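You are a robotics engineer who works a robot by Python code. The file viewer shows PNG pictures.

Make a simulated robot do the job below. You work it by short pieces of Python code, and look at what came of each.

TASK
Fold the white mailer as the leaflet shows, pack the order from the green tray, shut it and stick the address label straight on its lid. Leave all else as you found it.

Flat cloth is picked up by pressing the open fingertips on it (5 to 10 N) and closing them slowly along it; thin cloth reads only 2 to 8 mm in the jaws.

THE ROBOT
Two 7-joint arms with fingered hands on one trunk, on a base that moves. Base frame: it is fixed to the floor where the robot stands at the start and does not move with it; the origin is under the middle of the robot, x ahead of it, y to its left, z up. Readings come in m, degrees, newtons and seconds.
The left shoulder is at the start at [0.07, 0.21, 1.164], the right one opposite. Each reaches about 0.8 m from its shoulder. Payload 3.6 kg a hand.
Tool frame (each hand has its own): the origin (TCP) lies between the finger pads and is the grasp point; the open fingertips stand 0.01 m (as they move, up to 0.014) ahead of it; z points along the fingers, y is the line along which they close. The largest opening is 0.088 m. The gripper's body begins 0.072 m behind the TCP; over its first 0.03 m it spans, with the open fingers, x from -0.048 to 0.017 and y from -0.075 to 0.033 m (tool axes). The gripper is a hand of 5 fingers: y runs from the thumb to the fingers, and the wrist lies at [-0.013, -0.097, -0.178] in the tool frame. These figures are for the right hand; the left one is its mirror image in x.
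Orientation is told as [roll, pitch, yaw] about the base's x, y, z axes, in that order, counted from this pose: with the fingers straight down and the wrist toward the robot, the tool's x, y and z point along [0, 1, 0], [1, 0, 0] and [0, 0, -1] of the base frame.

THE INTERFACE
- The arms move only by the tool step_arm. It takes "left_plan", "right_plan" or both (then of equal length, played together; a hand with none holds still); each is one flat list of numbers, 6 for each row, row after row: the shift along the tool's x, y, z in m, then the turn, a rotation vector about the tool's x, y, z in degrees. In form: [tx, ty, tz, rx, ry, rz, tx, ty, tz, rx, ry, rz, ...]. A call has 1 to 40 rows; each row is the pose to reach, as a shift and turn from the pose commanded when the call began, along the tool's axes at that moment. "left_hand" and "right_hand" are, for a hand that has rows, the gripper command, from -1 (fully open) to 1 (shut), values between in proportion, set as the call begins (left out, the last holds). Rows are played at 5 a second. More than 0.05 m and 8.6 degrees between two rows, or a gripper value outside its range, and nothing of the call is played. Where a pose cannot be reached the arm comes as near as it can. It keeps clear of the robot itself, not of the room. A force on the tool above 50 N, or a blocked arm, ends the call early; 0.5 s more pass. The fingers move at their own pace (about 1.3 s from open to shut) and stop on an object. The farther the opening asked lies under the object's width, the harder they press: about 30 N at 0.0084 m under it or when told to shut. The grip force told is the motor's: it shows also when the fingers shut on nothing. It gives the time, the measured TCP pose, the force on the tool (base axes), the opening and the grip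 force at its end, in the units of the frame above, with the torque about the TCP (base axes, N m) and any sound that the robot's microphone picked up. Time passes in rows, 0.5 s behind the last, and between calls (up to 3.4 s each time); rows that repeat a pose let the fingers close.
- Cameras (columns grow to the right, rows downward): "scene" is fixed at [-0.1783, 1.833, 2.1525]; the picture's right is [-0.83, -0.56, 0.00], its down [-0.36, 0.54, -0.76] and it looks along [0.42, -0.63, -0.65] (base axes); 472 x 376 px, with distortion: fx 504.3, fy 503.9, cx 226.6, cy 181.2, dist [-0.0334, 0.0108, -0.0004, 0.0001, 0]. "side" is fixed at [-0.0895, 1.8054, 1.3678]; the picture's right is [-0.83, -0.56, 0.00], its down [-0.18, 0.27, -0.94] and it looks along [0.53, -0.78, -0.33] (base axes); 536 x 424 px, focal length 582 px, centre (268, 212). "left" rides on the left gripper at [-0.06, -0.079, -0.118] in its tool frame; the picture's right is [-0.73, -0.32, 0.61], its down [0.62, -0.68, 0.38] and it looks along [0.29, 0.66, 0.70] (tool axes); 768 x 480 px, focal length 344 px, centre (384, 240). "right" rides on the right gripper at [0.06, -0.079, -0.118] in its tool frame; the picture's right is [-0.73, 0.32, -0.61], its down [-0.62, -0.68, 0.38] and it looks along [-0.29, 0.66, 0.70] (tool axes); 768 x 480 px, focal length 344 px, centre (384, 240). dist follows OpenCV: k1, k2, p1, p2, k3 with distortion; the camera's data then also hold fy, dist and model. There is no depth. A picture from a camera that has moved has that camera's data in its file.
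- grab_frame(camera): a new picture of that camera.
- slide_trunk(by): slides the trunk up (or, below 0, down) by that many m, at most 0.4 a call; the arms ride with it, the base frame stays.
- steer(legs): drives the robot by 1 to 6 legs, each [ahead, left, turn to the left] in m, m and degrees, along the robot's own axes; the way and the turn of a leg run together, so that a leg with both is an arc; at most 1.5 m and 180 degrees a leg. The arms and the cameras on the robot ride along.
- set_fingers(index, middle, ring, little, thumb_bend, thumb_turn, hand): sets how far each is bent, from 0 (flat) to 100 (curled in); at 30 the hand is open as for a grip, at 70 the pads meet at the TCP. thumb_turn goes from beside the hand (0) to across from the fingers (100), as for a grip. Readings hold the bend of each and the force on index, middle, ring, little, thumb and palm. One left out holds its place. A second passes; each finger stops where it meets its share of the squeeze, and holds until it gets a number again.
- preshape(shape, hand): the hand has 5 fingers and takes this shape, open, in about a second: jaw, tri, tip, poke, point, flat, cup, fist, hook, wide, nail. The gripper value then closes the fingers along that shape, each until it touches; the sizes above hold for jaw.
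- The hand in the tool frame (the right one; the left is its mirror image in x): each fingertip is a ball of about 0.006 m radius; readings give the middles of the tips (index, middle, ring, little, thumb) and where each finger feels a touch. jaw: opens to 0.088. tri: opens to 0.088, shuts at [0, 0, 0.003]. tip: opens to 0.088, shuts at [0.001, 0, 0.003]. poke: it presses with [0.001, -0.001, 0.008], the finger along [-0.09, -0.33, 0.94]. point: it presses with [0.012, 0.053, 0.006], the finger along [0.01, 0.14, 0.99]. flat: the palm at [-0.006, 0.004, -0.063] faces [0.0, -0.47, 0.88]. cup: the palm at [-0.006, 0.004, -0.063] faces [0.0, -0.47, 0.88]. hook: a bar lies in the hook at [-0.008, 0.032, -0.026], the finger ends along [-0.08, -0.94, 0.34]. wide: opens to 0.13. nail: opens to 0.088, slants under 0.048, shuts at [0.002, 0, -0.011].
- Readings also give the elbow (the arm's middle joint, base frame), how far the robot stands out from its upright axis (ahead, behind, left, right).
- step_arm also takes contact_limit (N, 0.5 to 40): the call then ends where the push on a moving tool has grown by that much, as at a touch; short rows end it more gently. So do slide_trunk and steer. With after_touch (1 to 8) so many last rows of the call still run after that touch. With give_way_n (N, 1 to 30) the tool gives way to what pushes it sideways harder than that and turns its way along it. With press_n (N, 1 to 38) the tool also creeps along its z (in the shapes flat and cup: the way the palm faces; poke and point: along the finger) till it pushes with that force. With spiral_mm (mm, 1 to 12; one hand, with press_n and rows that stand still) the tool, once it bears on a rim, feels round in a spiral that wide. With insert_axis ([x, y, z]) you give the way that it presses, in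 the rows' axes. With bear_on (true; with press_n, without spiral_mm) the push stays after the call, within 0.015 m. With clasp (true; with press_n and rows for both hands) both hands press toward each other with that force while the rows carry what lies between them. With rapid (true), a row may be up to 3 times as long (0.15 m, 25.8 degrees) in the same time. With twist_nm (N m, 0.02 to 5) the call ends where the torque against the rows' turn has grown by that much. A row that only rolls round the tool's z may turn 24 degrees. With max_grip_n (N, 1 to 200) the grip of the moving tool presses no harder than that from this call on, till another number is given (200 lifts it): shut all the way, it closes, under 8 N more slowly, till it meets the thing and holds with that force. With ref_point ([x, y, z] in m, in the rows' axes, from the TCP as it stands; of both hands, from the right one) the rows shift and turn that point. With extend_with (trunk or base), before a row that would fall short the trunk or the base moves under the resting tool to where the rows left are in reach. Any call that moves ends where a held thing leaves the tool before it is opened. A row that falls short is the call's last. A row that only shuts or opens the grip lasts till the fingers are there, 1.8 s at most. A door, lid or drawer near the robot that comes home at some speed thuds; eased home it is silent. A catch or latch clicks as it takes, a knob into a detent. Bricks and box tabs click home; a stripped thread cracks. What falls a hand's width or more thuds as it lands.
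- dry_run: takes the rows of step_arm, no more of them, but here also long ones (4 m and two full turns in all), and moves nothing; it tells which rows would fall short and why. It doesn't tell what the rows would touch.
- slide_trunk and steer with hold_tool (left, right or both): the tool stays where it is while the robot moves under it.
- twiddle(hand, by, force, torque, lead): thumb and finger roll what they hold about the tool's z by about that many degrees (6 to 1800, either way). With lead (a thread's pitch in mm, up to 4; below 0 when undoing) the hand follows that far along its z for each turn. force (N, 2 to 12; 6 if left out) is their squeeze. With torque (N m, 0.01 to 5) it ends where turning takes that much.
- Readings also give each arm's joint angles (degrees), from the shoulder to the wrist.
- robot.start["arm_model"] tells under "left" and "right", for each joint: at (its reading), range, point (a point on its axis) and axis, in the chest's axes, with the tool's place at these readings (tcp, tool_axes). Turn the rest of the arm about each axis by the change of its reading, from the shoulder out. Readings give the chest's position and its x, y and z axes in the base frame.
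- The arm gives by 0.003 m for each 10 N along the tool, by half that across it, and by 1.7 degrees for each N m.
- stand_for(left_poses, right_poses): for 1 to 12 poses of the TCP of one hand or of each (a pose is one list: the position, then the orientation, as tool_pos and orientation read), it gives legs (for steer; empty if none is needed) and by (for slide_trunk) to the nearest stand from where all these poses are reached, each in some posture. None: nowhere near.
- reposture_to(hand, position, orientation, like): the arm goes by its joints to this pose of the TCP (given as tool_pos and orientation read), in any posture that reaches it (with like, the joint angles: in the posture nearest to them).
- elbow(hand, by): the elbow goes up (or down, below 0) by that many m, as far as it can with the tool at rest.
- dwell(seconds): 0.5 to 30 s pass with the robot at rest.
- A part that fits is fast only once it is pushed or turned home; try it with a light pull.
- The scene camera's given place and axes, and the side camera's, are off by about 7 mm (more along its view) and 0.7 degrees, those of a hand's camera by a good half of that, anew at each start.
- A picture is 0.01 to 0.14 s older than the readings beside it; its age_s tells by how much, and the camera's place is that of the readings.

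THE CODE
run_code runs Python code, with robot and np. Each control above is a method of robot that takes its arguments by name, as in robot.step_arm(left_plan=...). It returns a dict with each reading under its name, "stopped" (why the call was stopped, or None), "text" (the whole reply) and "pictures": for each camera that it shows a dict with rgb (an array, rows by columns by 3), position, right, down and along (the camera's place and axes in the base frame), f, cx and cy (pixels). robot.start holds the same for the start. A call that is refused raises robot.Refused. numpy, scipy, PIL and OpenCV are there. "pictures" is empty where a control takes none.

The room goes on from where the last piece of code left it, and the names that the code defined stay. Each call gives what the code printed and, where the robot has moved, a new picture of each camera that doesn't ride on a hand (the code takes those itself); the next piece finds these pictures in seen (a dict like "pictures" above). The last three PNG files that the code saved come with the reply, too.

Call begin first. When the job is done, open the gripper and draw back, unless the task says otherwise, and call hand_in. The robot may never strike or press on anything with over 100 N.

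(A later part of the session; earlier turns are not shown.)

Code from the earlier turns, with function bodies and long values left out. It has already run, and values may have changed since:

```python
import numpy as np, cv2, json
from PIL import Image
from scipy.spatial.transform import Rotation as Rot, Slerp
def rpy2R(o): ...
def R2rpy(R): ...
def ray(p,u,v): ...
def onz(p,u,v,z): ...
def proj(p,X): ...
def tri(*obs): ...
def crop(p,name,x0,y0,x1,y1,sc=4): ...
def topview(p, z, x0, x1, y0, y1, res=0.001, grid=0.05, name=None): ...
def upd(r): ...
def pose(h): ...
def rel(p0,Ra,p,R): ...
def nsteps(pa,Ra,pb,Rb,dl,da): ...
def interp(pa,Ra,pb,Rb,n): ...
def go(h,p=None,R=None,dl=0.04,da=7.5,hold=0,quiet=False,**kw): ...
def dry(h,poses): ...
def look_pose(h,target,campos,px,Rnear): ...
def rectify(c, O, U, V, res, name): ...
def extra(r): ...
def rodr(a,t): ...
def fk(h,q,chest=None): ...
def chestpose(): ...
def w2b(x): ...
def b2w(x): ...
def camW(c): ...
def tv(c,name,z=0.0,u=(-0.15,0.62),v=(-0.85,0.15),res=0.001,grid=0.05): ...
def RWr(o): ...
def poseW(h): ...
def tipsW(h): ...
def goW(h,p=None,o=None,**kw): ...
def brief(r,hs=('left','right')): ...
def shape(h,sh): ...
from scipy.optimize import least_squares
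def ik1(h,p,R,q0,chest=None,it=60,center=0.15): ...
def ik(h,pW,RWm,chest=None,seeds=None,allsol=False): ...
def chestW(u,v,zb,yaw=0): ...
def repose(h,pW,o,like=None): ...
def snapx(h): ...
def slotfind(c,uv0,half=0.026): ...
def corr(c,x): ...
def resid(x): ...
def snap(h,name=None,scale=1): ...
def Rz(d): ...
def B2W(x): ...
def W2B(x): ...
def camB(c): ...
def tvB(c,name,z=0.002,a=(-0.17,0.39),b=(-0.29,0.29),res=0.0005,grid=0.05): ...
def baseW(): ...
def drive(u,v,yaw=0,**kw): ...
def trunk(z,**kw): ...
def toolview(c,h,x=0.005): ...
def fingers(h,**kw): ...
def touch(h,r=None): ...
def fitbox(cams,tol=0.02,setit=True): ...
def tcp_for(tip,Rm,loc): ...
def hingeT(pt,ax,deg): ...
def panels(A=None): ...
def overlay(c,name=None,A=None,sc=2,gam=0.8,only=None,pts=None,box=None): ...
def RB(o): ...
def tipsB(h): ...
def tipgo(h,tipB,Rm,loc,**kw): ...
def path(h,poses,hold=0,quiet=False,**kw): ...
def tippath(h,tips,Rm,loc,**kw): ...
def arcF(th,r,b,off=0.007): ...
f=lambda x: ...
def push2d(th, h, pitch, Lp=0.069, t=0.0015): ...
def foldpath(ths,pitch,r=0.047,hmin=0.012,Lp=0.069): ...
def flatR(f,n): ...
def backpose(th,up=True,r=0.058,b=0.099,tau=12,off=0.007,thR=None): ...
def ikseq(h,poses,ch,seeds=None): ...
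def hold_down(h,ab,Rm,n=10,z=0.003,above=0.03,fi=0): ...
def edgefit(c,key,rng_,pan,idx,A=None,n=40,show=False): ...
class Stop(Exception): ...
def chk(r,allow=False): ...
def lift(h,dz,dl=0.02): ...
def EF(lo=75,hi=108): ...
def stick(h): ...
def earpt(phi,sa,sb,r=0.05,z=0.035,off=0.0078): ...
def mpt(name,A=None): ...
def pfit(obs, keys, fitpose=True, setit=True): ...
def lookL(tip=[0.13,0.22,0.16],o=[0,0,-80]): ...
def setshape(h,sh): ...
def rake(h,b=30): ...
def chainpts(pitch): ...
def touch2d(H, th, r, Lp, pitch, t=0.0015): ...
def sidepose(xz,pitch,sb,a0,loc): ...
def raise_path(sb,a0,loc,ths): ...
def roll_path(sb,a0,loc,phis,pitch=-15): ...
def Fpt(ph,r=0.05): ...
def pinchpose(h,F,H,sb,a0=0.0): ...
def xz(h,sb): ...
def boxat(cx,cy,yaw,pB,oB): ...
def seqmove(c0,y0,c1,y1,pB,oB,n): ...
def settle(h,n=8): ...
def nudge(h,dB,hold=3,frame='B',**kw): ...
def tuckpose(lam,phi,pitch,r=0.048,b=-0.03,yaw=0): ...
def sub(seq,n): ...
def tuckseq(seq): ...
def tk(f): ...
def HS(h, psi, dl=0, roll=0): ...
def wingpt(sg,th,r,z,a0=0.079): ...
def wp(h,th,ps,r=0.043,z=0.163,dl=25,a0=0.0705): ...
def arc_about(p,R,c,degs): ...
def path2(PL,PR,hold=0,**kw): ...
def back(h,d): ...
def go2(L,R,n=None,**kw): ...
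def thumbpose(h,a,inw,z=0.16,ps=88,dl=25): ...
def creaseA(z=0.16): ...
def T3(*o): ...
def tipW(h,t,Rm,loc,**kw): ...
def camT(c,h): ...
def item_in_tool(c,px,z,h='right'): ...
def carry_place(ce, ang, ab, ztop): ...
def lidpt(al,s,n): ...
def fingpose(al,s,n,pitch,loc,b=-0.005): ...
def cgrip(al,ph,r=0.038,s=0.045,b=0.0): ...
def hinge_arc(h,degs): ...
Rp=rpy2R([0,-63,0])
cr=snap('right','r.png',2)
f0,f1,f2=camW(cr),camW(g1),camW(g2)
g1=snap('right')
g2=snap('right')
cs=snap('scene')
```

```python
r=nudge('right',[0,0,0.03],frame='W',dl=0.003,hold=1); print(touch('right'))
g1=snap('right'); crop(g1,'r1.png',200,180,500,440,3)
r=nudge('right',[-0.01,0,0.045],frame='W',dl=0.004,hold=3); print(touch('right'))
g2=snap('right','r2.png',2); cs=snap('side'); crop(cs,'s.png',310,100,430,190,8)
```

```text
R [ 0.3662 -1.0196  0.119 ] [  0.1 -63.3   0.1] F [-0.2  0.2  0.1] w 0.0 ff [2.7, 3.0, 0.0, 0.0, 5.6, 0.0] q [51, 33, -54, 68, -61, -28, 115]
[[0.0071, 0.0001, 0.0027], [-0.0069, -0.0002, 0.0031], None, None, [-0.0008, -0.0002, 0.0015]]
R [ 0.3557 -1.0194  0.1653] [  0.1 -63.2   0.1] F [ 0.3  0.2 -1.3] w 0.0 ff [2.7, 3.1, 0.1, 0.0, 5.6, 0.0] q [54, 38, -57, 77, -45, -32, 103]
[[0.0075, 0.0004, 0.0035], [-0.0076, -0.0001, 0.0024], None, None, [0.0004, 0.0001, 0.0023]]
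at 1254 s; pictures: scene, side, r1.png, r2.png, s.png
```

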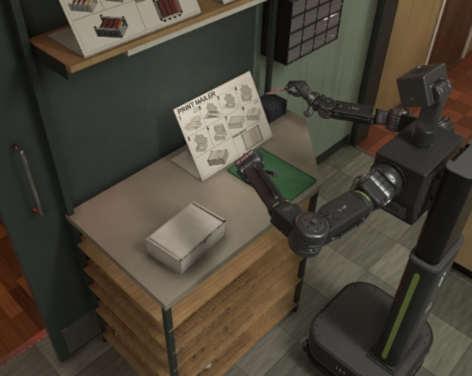

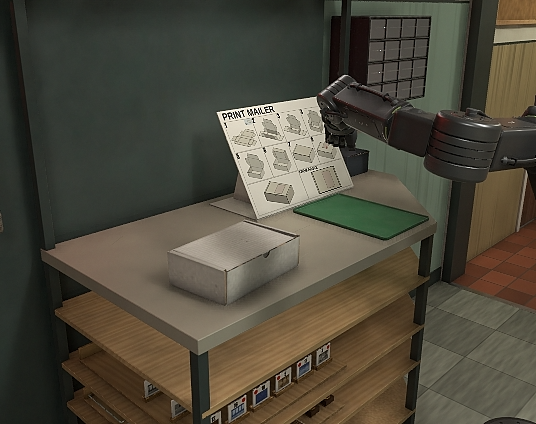

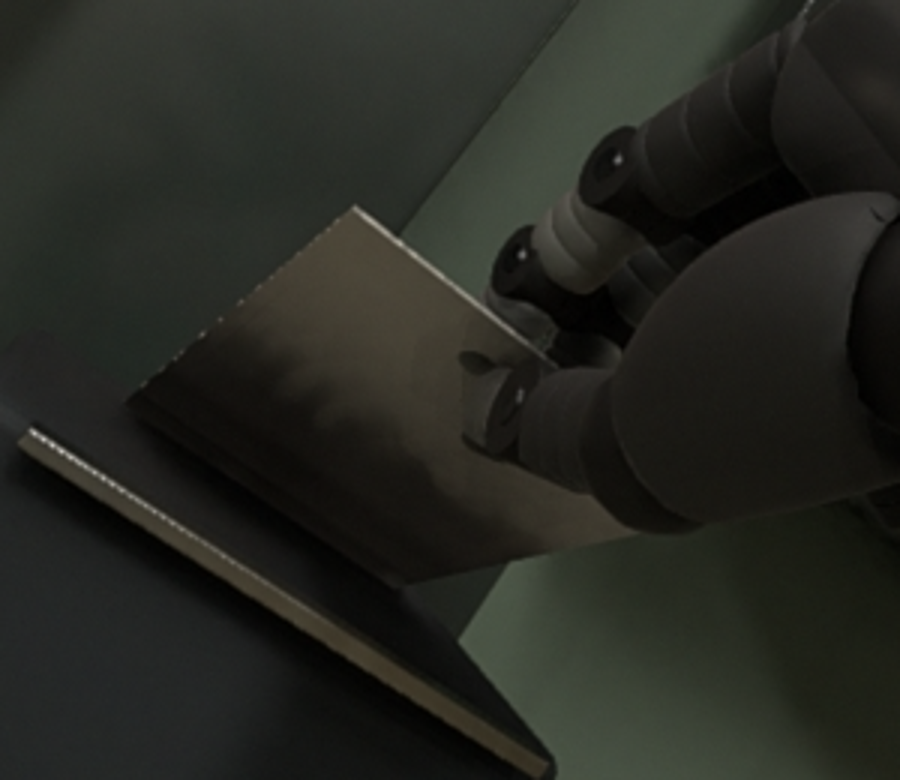

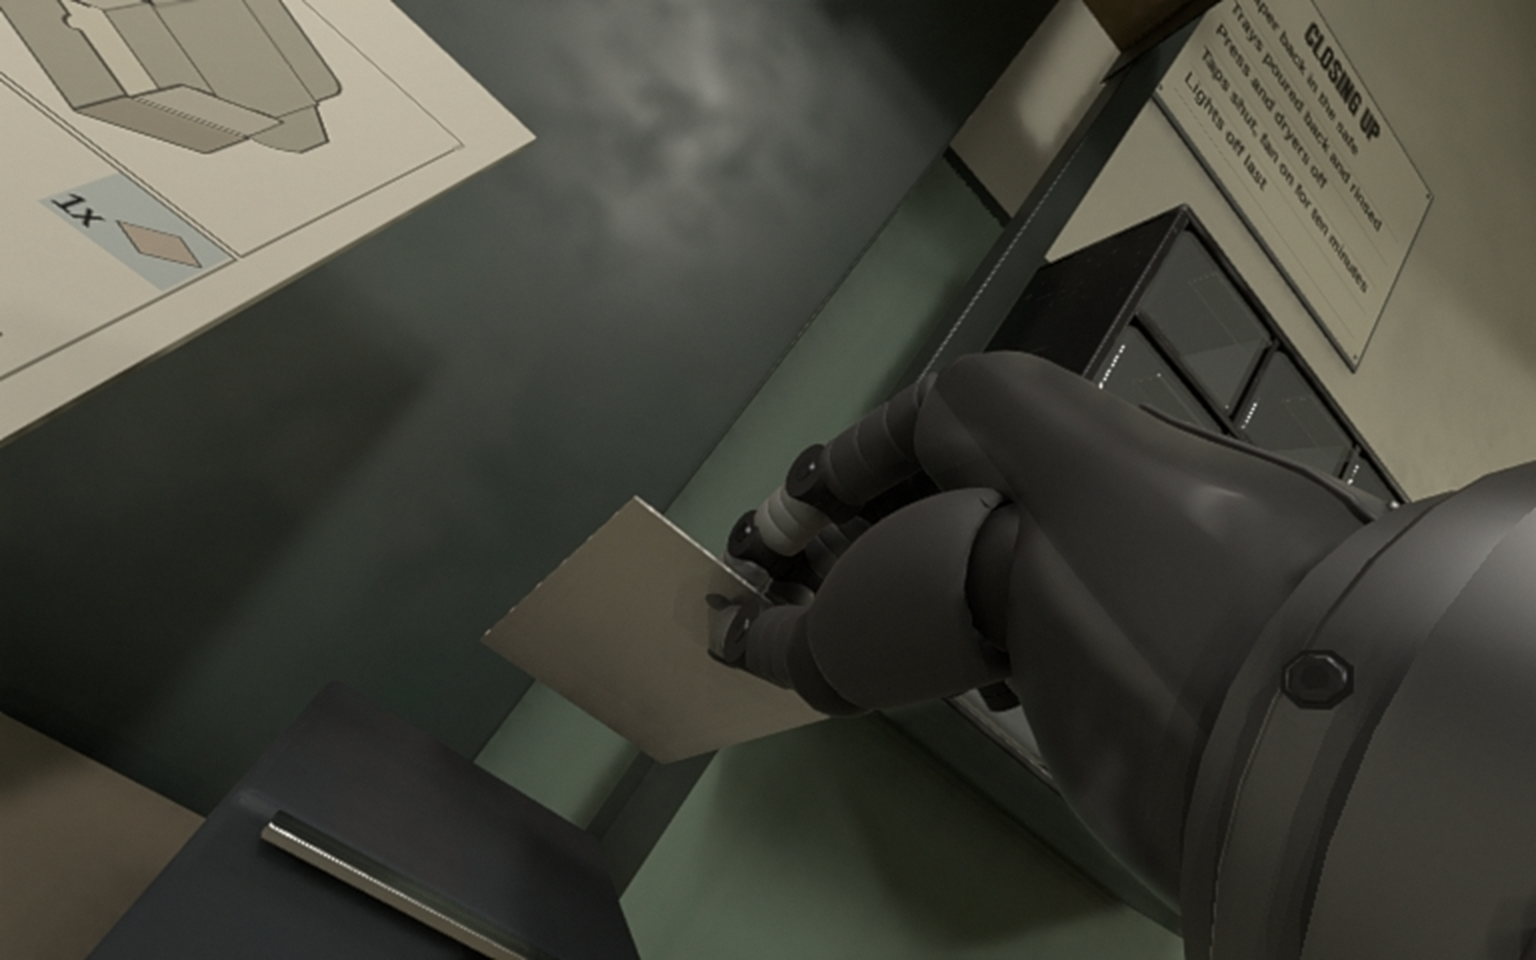

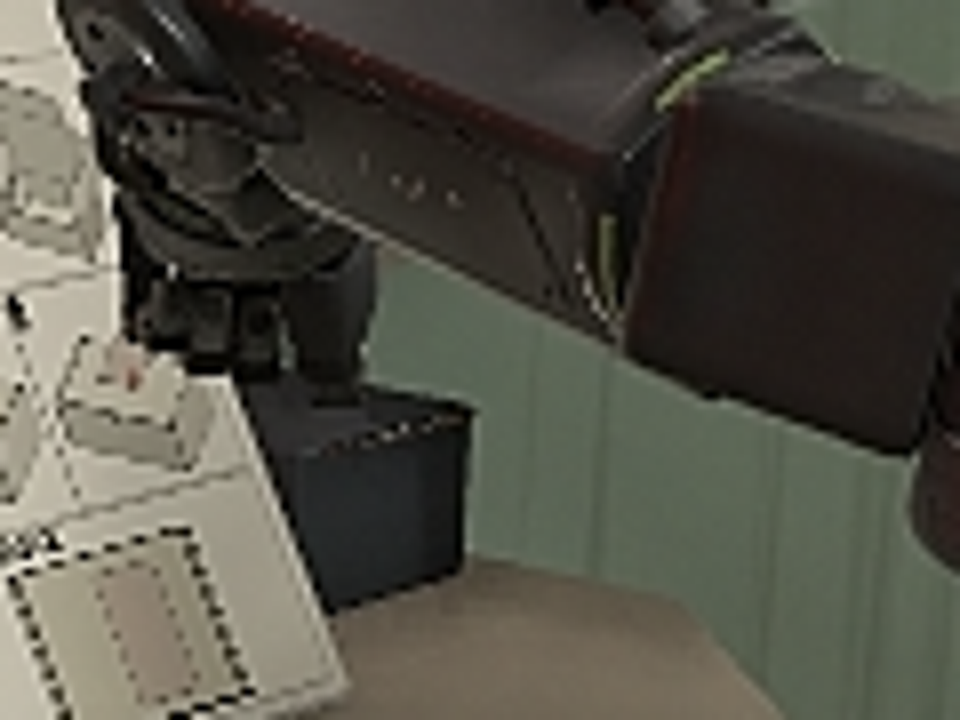

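```python
LW,LL=0.0775,0.1155
LC=np.array([[LW/2,0,0],[LW/2,0,LL],[-LW/2,0,LL],[-LW/2,0,0]])  # FL,BL,BR,FR in label frame (x left, y up, z far)
def fitlabel(c,px,edges=(),prior=(0.0,0.003)):
    ct=camT(c,'right')
    def f(x):
        Rl=Rot.from_rotvec(np.radians(x[3:])).as_matrix(); X=LC@Rl.T+x[:3]/1000; uv=proj(ct,X)*2
        e=[uv[i]-np.array(p) for i,p in px.items()]; e=list(np.ravel(e))
        for i,j,p in edges:
            d=uv[j]-uv[i]; d/=np.linalg.norm(d); e.append(d[0]*(p[1]-uv[i][1])-d[1]*(p[0]-uv[i][0]))
        e.append(3000*((np.array([0,prior[0],prior[1]])-x[:3]/1000)@Rl[:,1]))
        return np.array(e)
    so=least_squares(f,np.array([0,0,-10,0,0,0.]),x_scale=1.0); print('label in tool',np.round(so.x,1),'res',np.round(so.fun,1))
    return so.x[:3]/1000,Rot.from_rotvec(np.radians(so.x[3:])).as_matrix()
lt,lR=fitlabel(g2,{0:(637,496),1:(481,637),2:(665,764)},[(0,3,(728,568)),(2,3,(830,718))])
r=goW('right',[0.10,-1.03,0.22],Rp,dl=0.02,hold=1); print(touch('right'))
r=drive(-0.62,-0.782,0); r=drive(-0.62,-0.11,0); brief(r); print(touch('right'))
g3=snap('right','r.png',2); cl=snap('left','l.png',1.5)
```

```text
label in tool [ 0.8 -0.2 -8.5  0.5 -3.1  2. ] res [ 0.4 -0.2  1.   0.6 -0.9 -0.2 -0.2  0.8  1. ]
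R [ 0.1015 -1.0281  0.2215] [ -0.7 -62.9   0.6] F [-0.5 -0.5  0.8] w 0.0 ff [2.7, 2.9, 0.0, 0.1, 5.5, 0.1] q [37, 78, -55, 143, -32, -63, 98]
[[0.0068, 0.0008, 0.0022], [-0.0065, -0.0001, 0.0022], None, None, [-0.0003, -0.0005, 0.0018]]
base [-0.628 -0.781 -0.5  ] []
base [-0.623 -0.109  0.2  ] []
L [-0.1874  0.2114  0.2152] [  0.1 -15.2 -54.1] F [ 0.   1.  -0.1] w 0.0001 ff [0.0, 0.0, 0.1, 0.1, 0.0, 0.1] q [26, 95, -17, 113, 130, -54, -43]
R [-0.122  -0.3563  0.2209] [ -0.8 -62.7   0.9] F [ 0.2 -0.4 -0.7] w 0.0 ff [2.7, 2.9, 0.0, 0.1, 5.7, 0.1] q [37, 78, -55, 143, -32, -63, 98]
[[0.0089, 0.0011, 0.0032], [-0.007, 0.0, 0.0028], None, None, [0.0002, 0.0002, 0.0015]]
at 1264 s; pictures: scene, side, r.png, l.png
```

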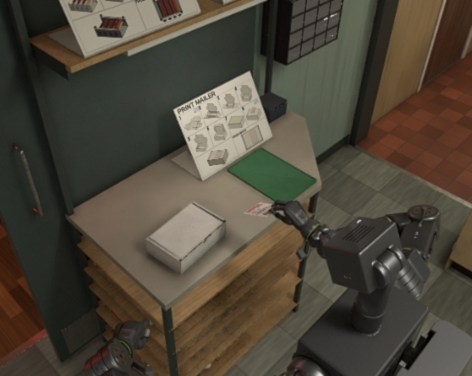

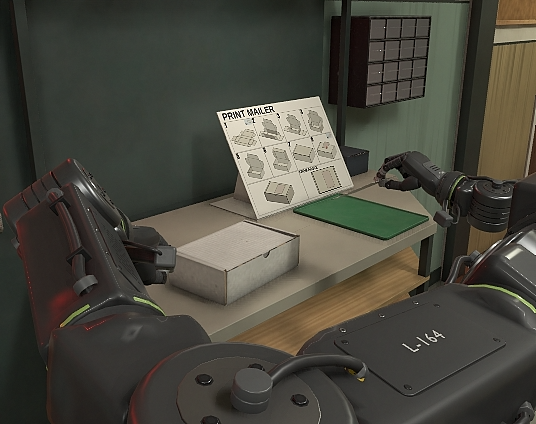

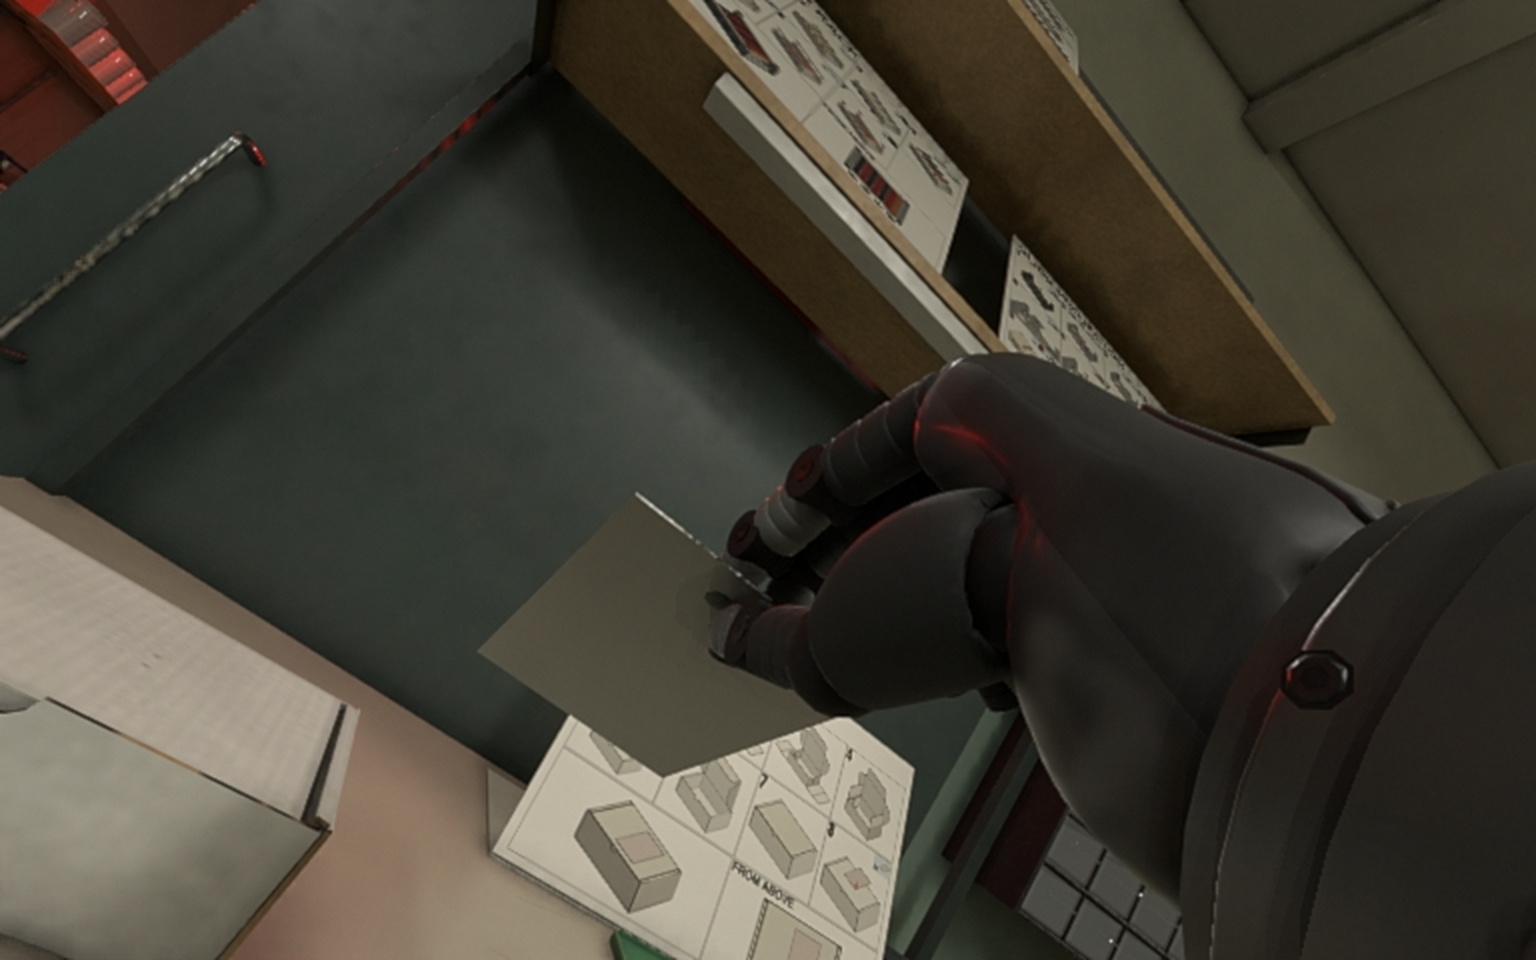

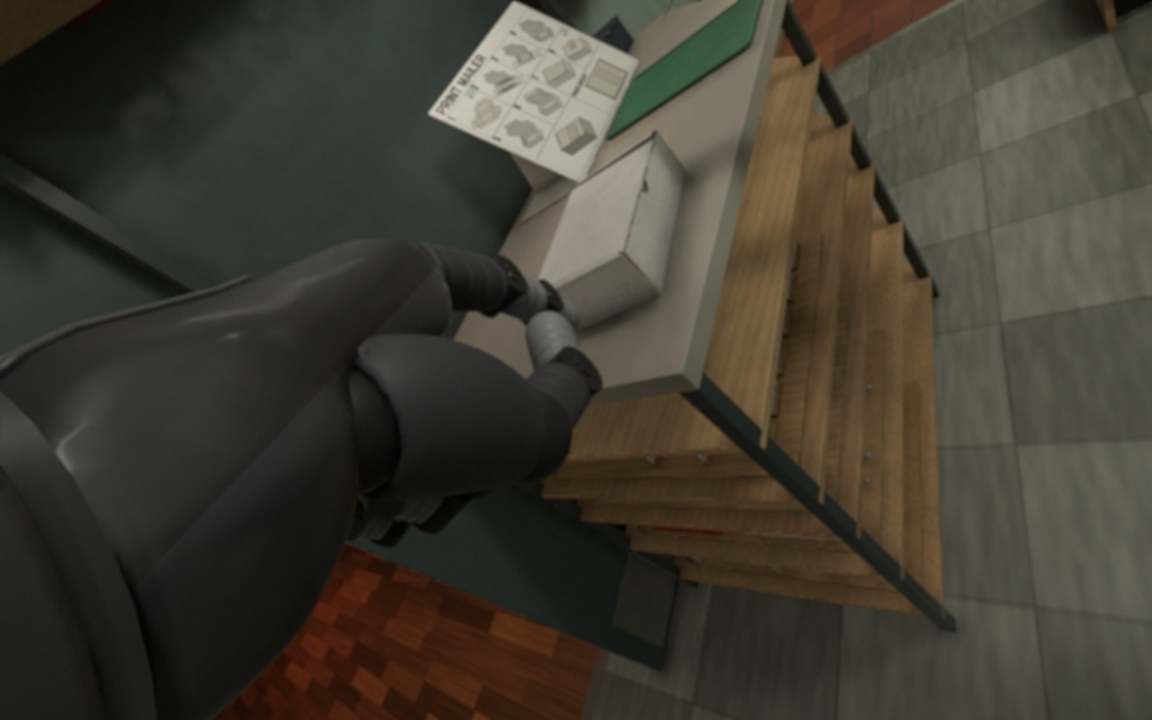

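```python
lt,lR=fitlabel(g3,{0:(639,494),1:(477,652),2:(663,777)},[(0,3,(730,568)),(2,3,(830,718))])
r=drive(-0.53,-0.12,0); r=trunk(1.19)
r=goW('left',B2W([-0.03,0.16,0.19]),RB([0,-10,-72]),hold=1)
def labelpose(tilt,a_far,b,z_far,yaw=0,lt_=None,lR_=None):
    # label tilted far end down by tilt; middle of far edge at (a_far,b,z_far) in B
    t=lt if lt_ is None else lt_; Rl=lR if lR_ is None else lR_
    Rw=RB([0,-(90-tilt),yaw]); Rm=Rw@Rl.T
    return B2W([a_far,b,z_far])-Rm@(t+Rl@np.array([0,0,LL])),Rm
P=labelpose(28,0.057,-0.019,0.10); print(W2B(P[0]),R2rpy(P[1]))
r=path('right',[(P[0]+[-0.03,0,0.04],P[1]),P],hold=3); print(touch('right'))
g4=snap('right','r.png',2); cl=snap('left','l.png',2)
```

```text
label in tool [ 0.1  0.2 -5.3  3.4 -3.4  2.1] res [-0.2  0.8  0.9 -0.1 -0.9  0.4  1.   0.7  0.8]
base [-0.527 -0.118  0.5  ] []
chest z 1.1897 []
L [ 0.0685 -0.0583  0.1902] [  0.1 -10.  -66.4] F [ 0.2  0.3 -0.4] w 0.0001 ff [0.0, 0.1, 0.0, 0.0, 0.1, 0.0] q [67, 29, -51, 82, 84, -70, -25]
[-0.0403 -0.0187  0.1518] [ -1.0063 -65.399   10.4917]
R [ 0.0793 -0.2357  0.1525] [ -1.1 -65.4  10.7] F [-0.2 -0.   0. ] w 0.0011 ff [2.9, 2.2, 0.0, 0.1, 5.0, 0.1] q [38, 43, -64, 109, -54, -49, 100]
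[[0.0058, -0.0004, 0.0028], [-0.0075, 0.0009, 0.0019], None, None, [0.0003, 0.0, 0.0019]]
at 1272 s; pictures: scene, side, r.png, l.png
```

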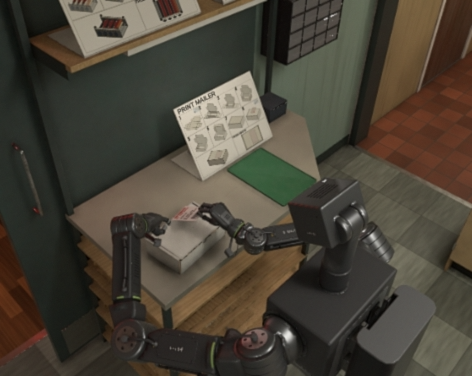

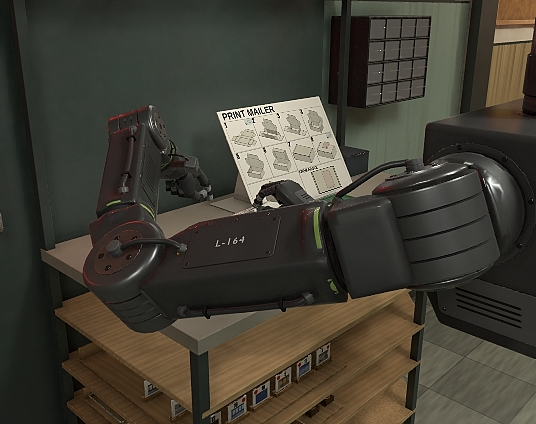

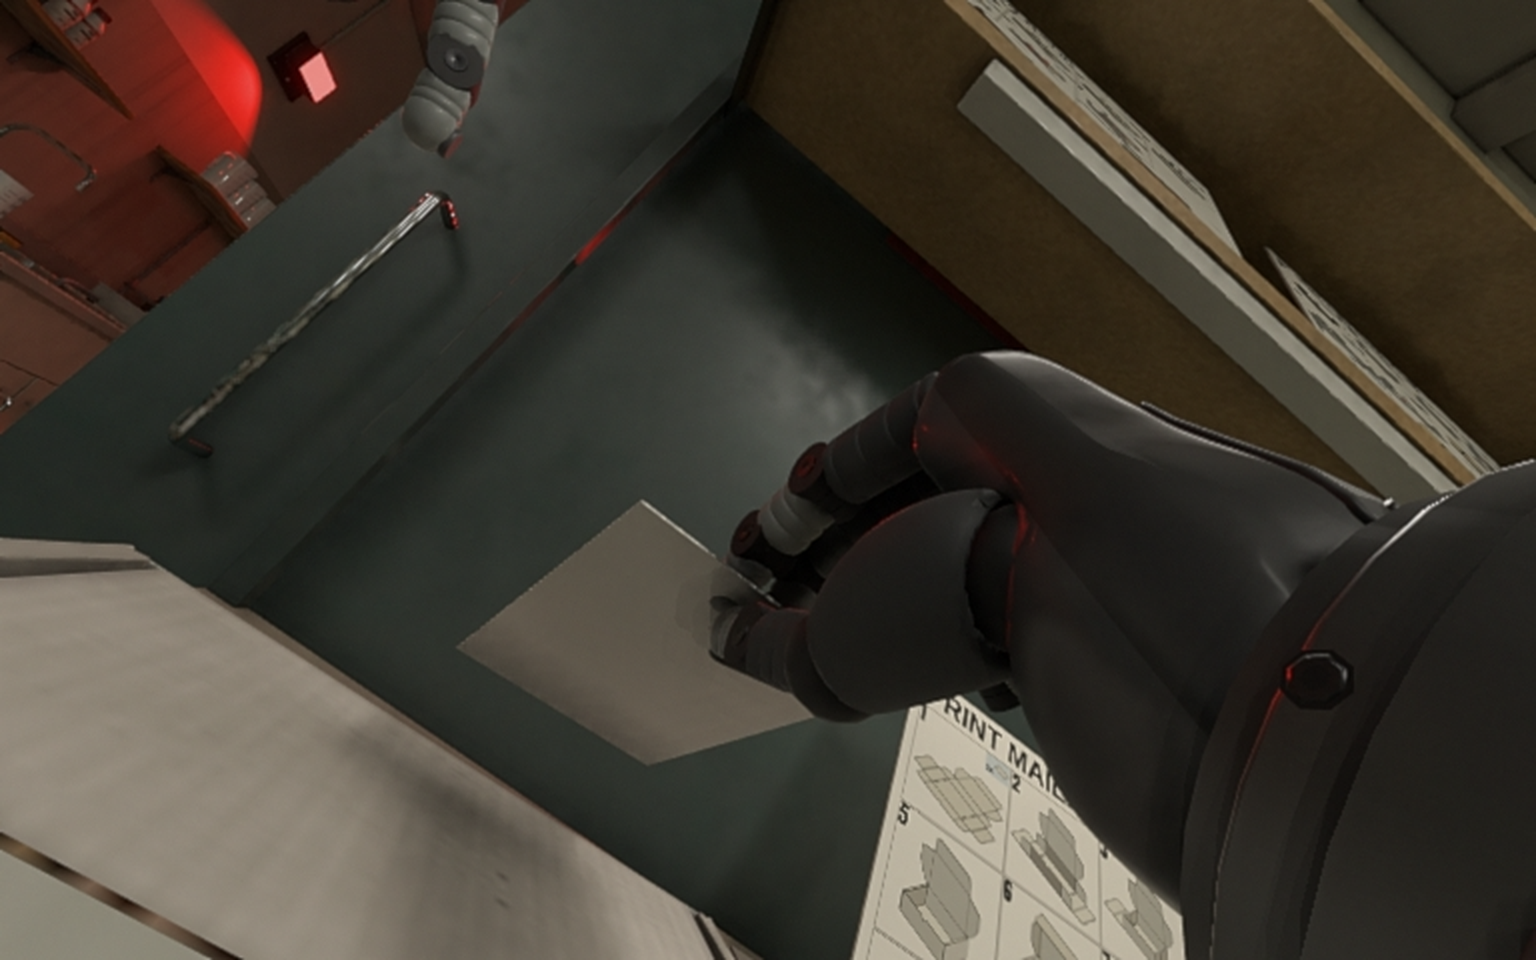

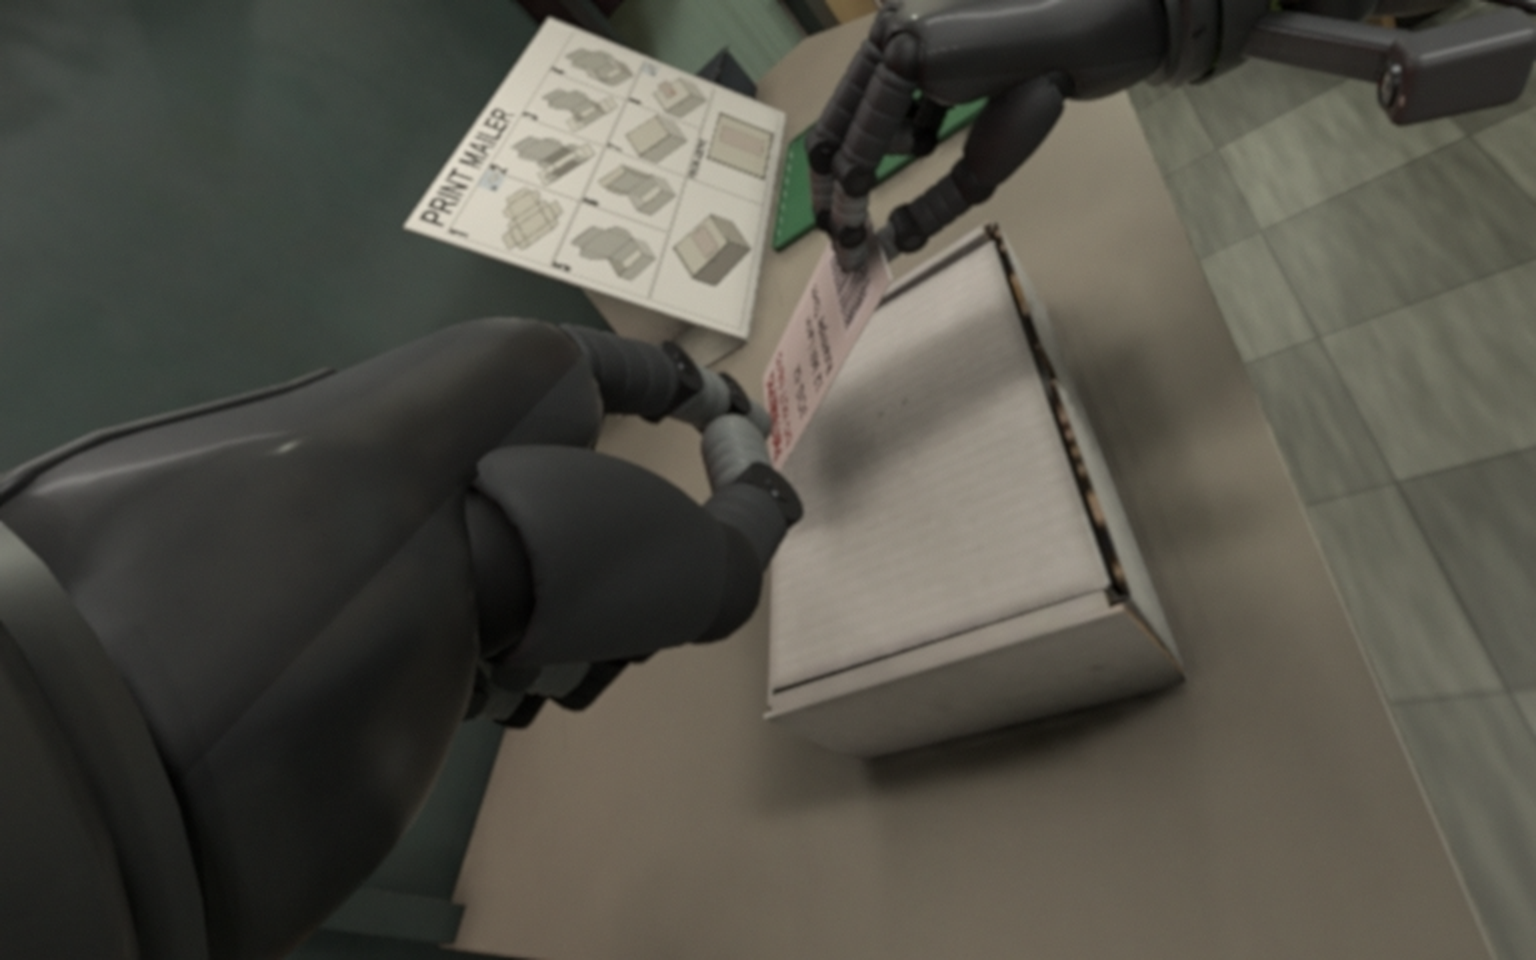

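```python
g5=snap('right','g5.png',2); cl=snap('left','cl.png',2)
print(poseW('right'),poseW('left'))
```

```text
(array([ 0.0793, -0.2357,  0.1525]), array([[-0.1685,  0.409 ,  0.8968],
       [ 0.9857,  0.0773,  0.1499],
       [-0.008 ,  0.9092, -0.4162]])) (array([ 0.0686, -0.0578,  0.1899]), array([[ 0.9164,  0.3944,  0.0688],
       [ 0.4003, -0.9027, -0.1575],
       [-0.    ,  0.1719, -0.9851]]))
at 1272 s; pictures: g5.png, cl.png
```

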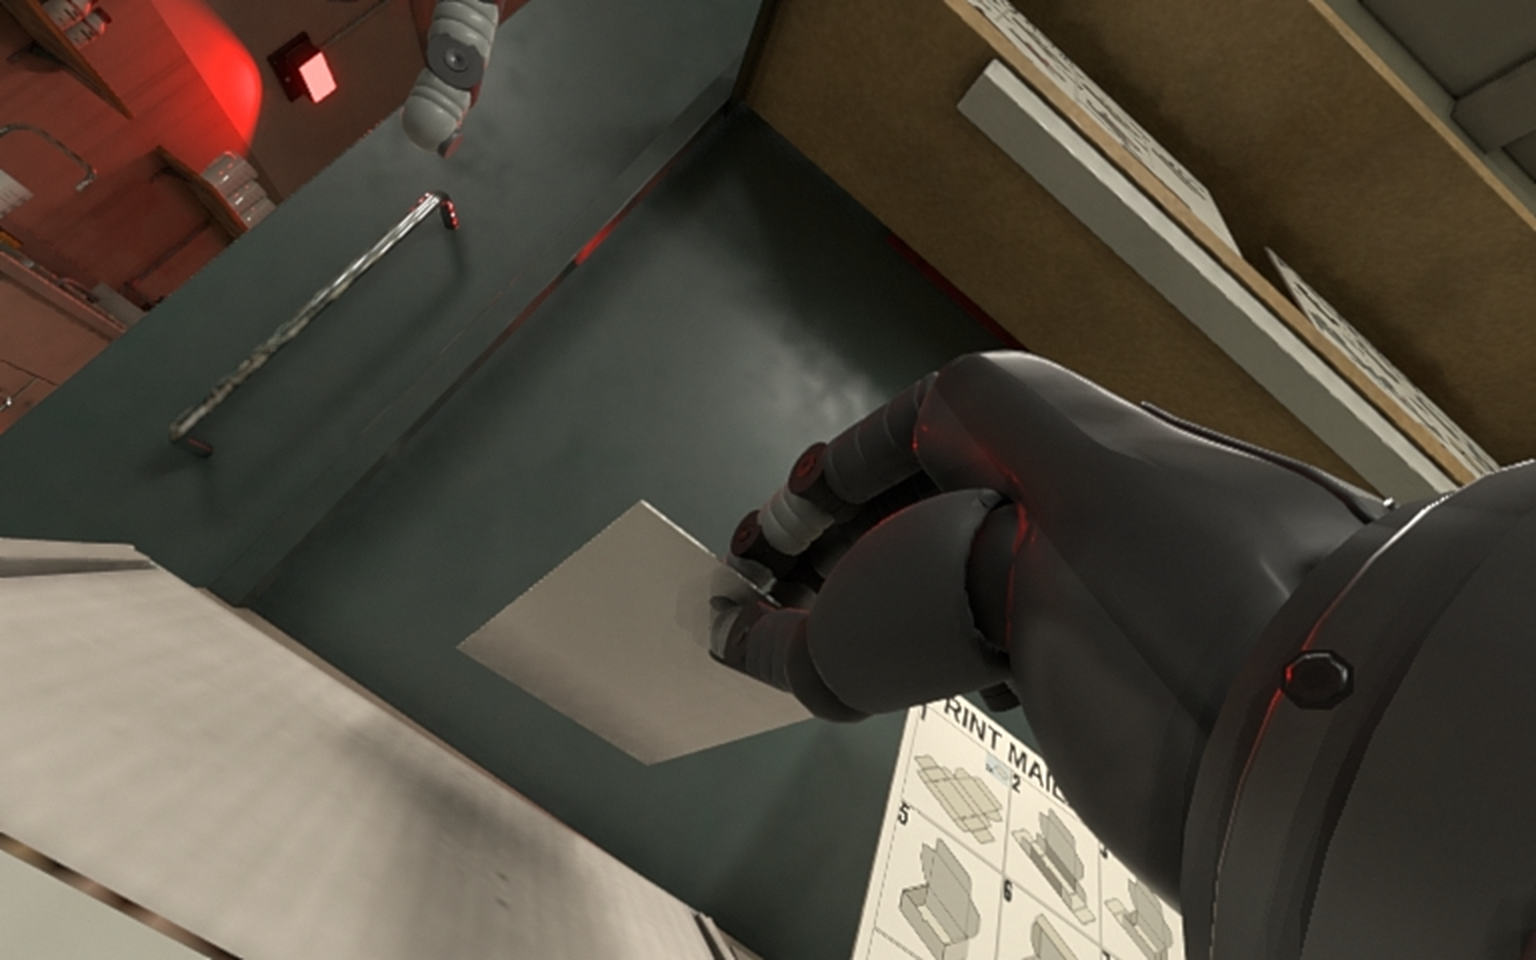

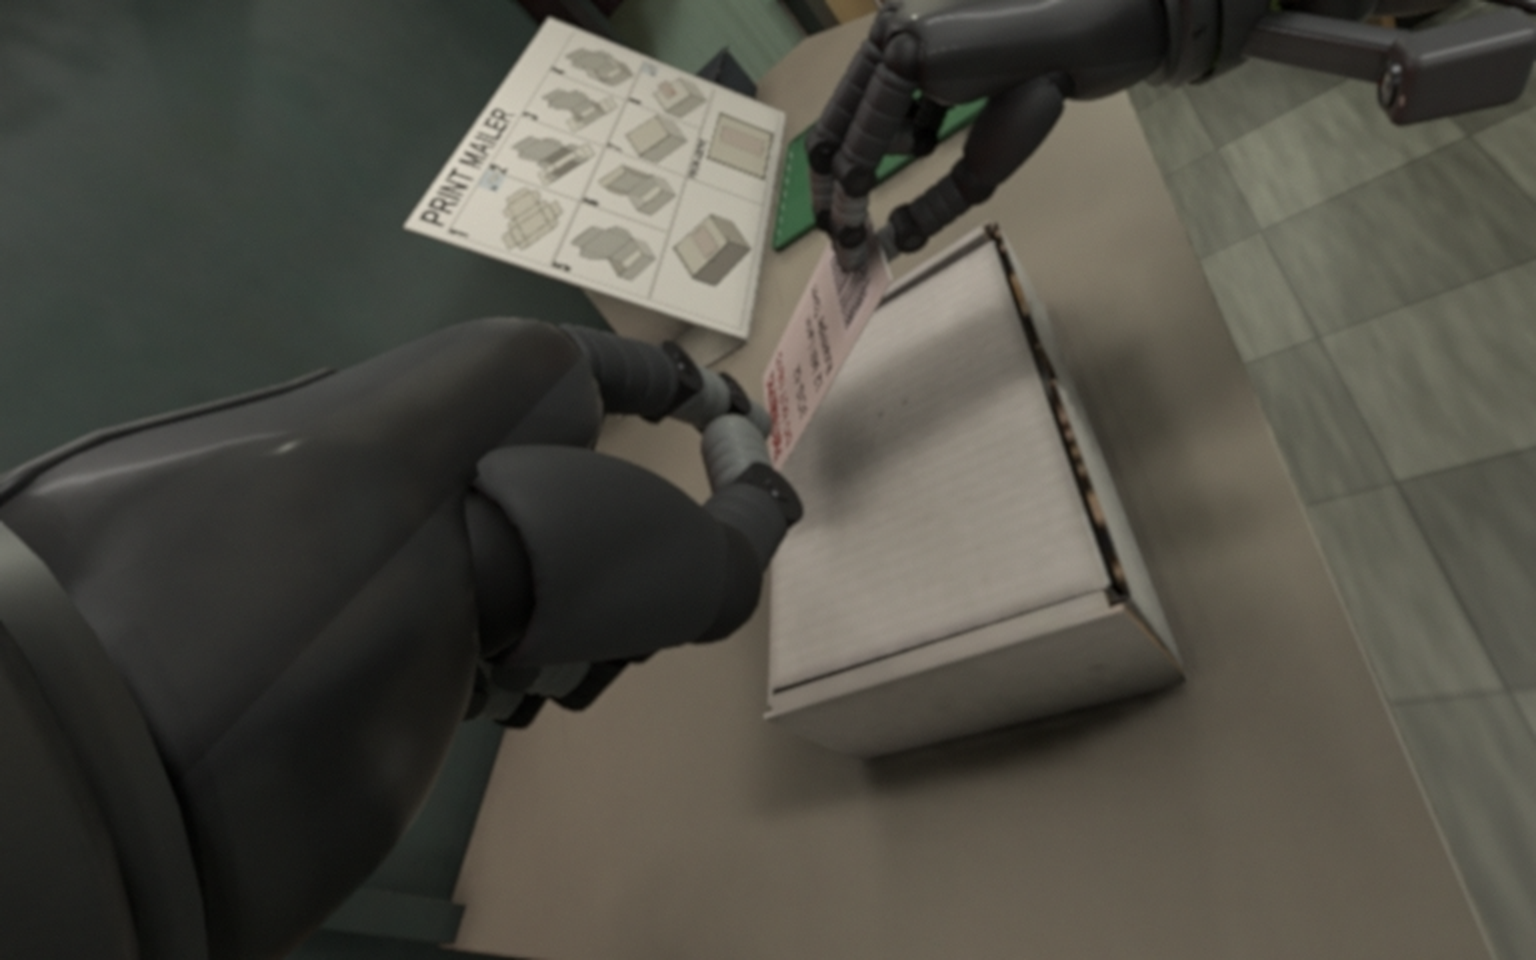

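```python
lt,lR=fitlabel(g5,{0:(642,500),1:(457,647),2:(647,765)},[(0,3,(728,566)),(2,3,(812,718))])
def labelB():
    p,Rm=poseW('right'); X=(LC@lR.T+lt)@Rm.T+p
    return np.array([W2B(x) for x in X])
LB=labelB(); print(np.round(LB,4))
d=LB[1]-LB[0]; print('yaw',np.degrees(np.arctan2(d[1],d[0])),'tilt',np.degrees(np.arcsin(-d[2]/np.linalg.norm(d))))
print(np.round(proj(camB(cl),LB)*2))
overlay(cl,'o1.png',sc=3,only=['lid','F','L'],pts=LB,box=(330,80,620,400))
overlay(g5,'o2.png',sc=2,only=['lid'],pts=LB)
print(np.round(panels()['lid'][1],4))
```

```text
label in tool [-2.2  0.4 -8.3  3.7  0.1 -1.1] res [ 0.6  0.1  0.7 -0.3 -0.3  0.9 -0.5  1.6  1.1]
[[-0.0496  0.0164  0.1554]
 [ 0.0518  0.0234  0.1007]
 [ 0.0582 -0.0538  0.1026]
 [-0.0433 -0.0608  0.1573]]
yaw 3.954665327454253 tilt 28.275544711585248
[[880. 284.]
 [768. 486.]
 [761. 381.]
 [852. 186.]]
[[ 0.077  -0.105   0.071 ]
 [-0.067  -0.105   0.0711]
 [-0.067   0.105   0.0711]
 [ 0.077   0.105   0.071 ]]
at 1272 s; pictures: o1.png, o2.png
```

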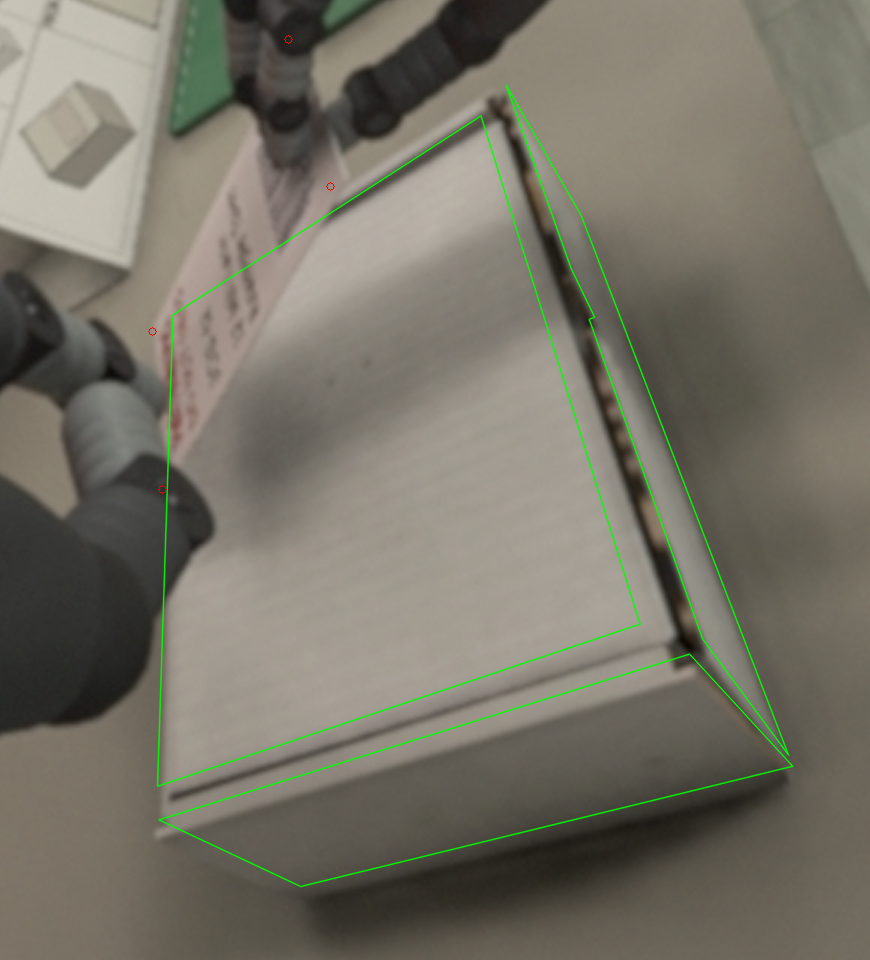

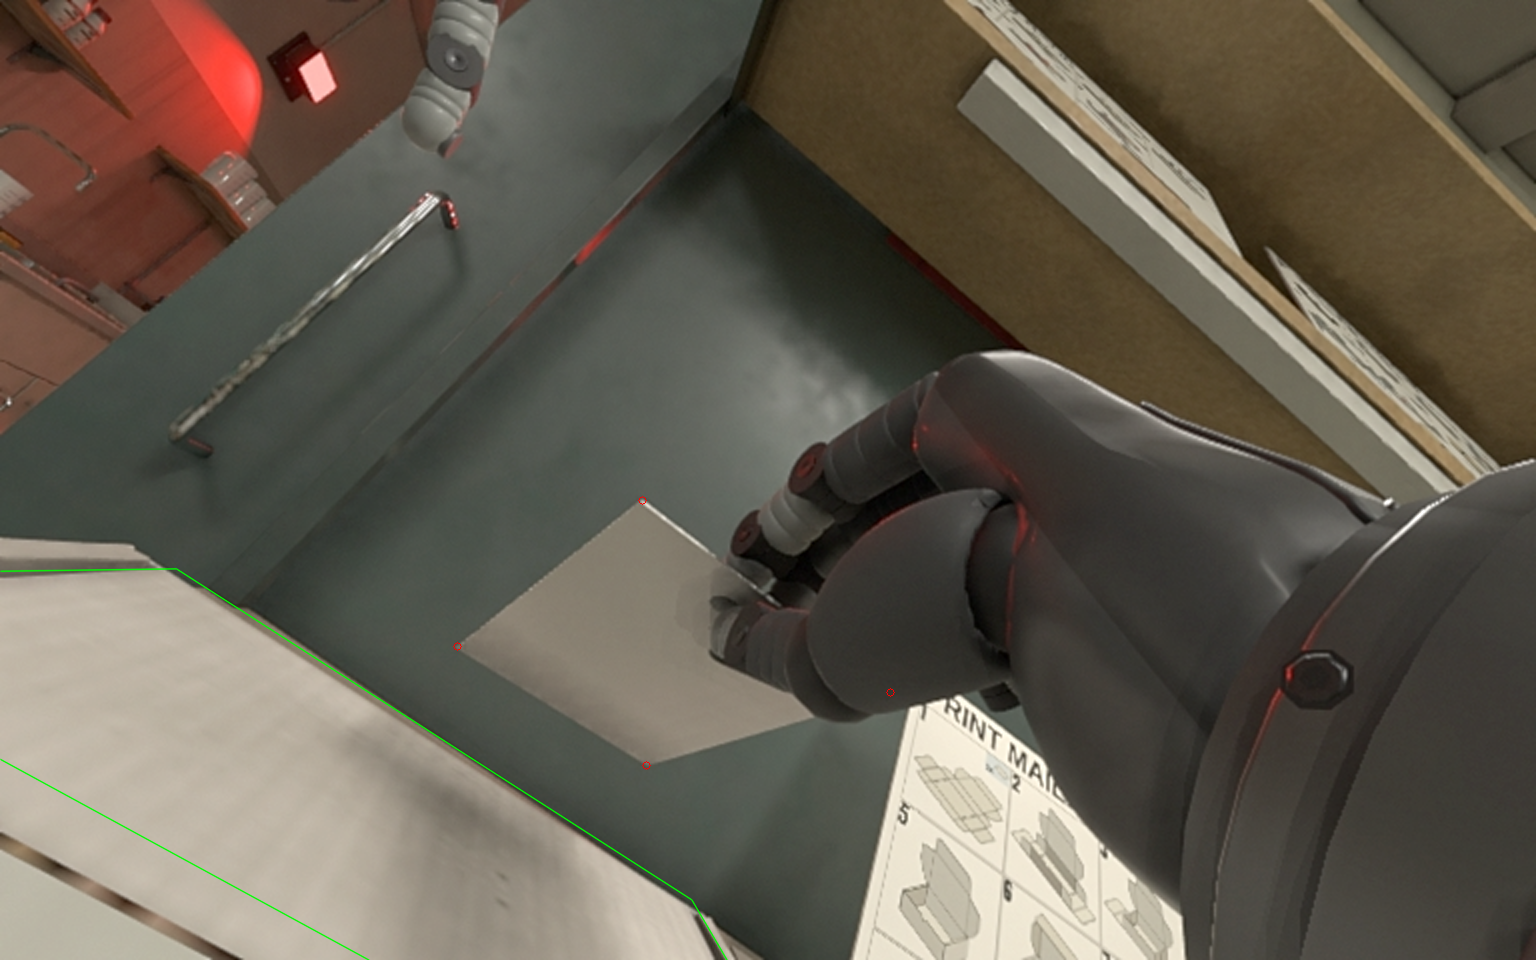

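```python
tvB(cl,'t1.png',z=0.071,a=(-0.11,0.11),b=(-0.15,0.15),res=0.00025,grid=0.025)
tvB(g5,'t2.png',z=0.071,a=(-0.11,0.11),b=(-0.15,0.15),res=0.00025,grid=0.025)
im=cv2.resize(cl['rgb'][40:160,330:400],None,fx=8,fy=8,interpolation=cv2.INTER_CUBIC); Image.fromarray(im).save('t3.png')
```

```text
at 1272 s; pictures: t1.png, t2.png, t3.png
```

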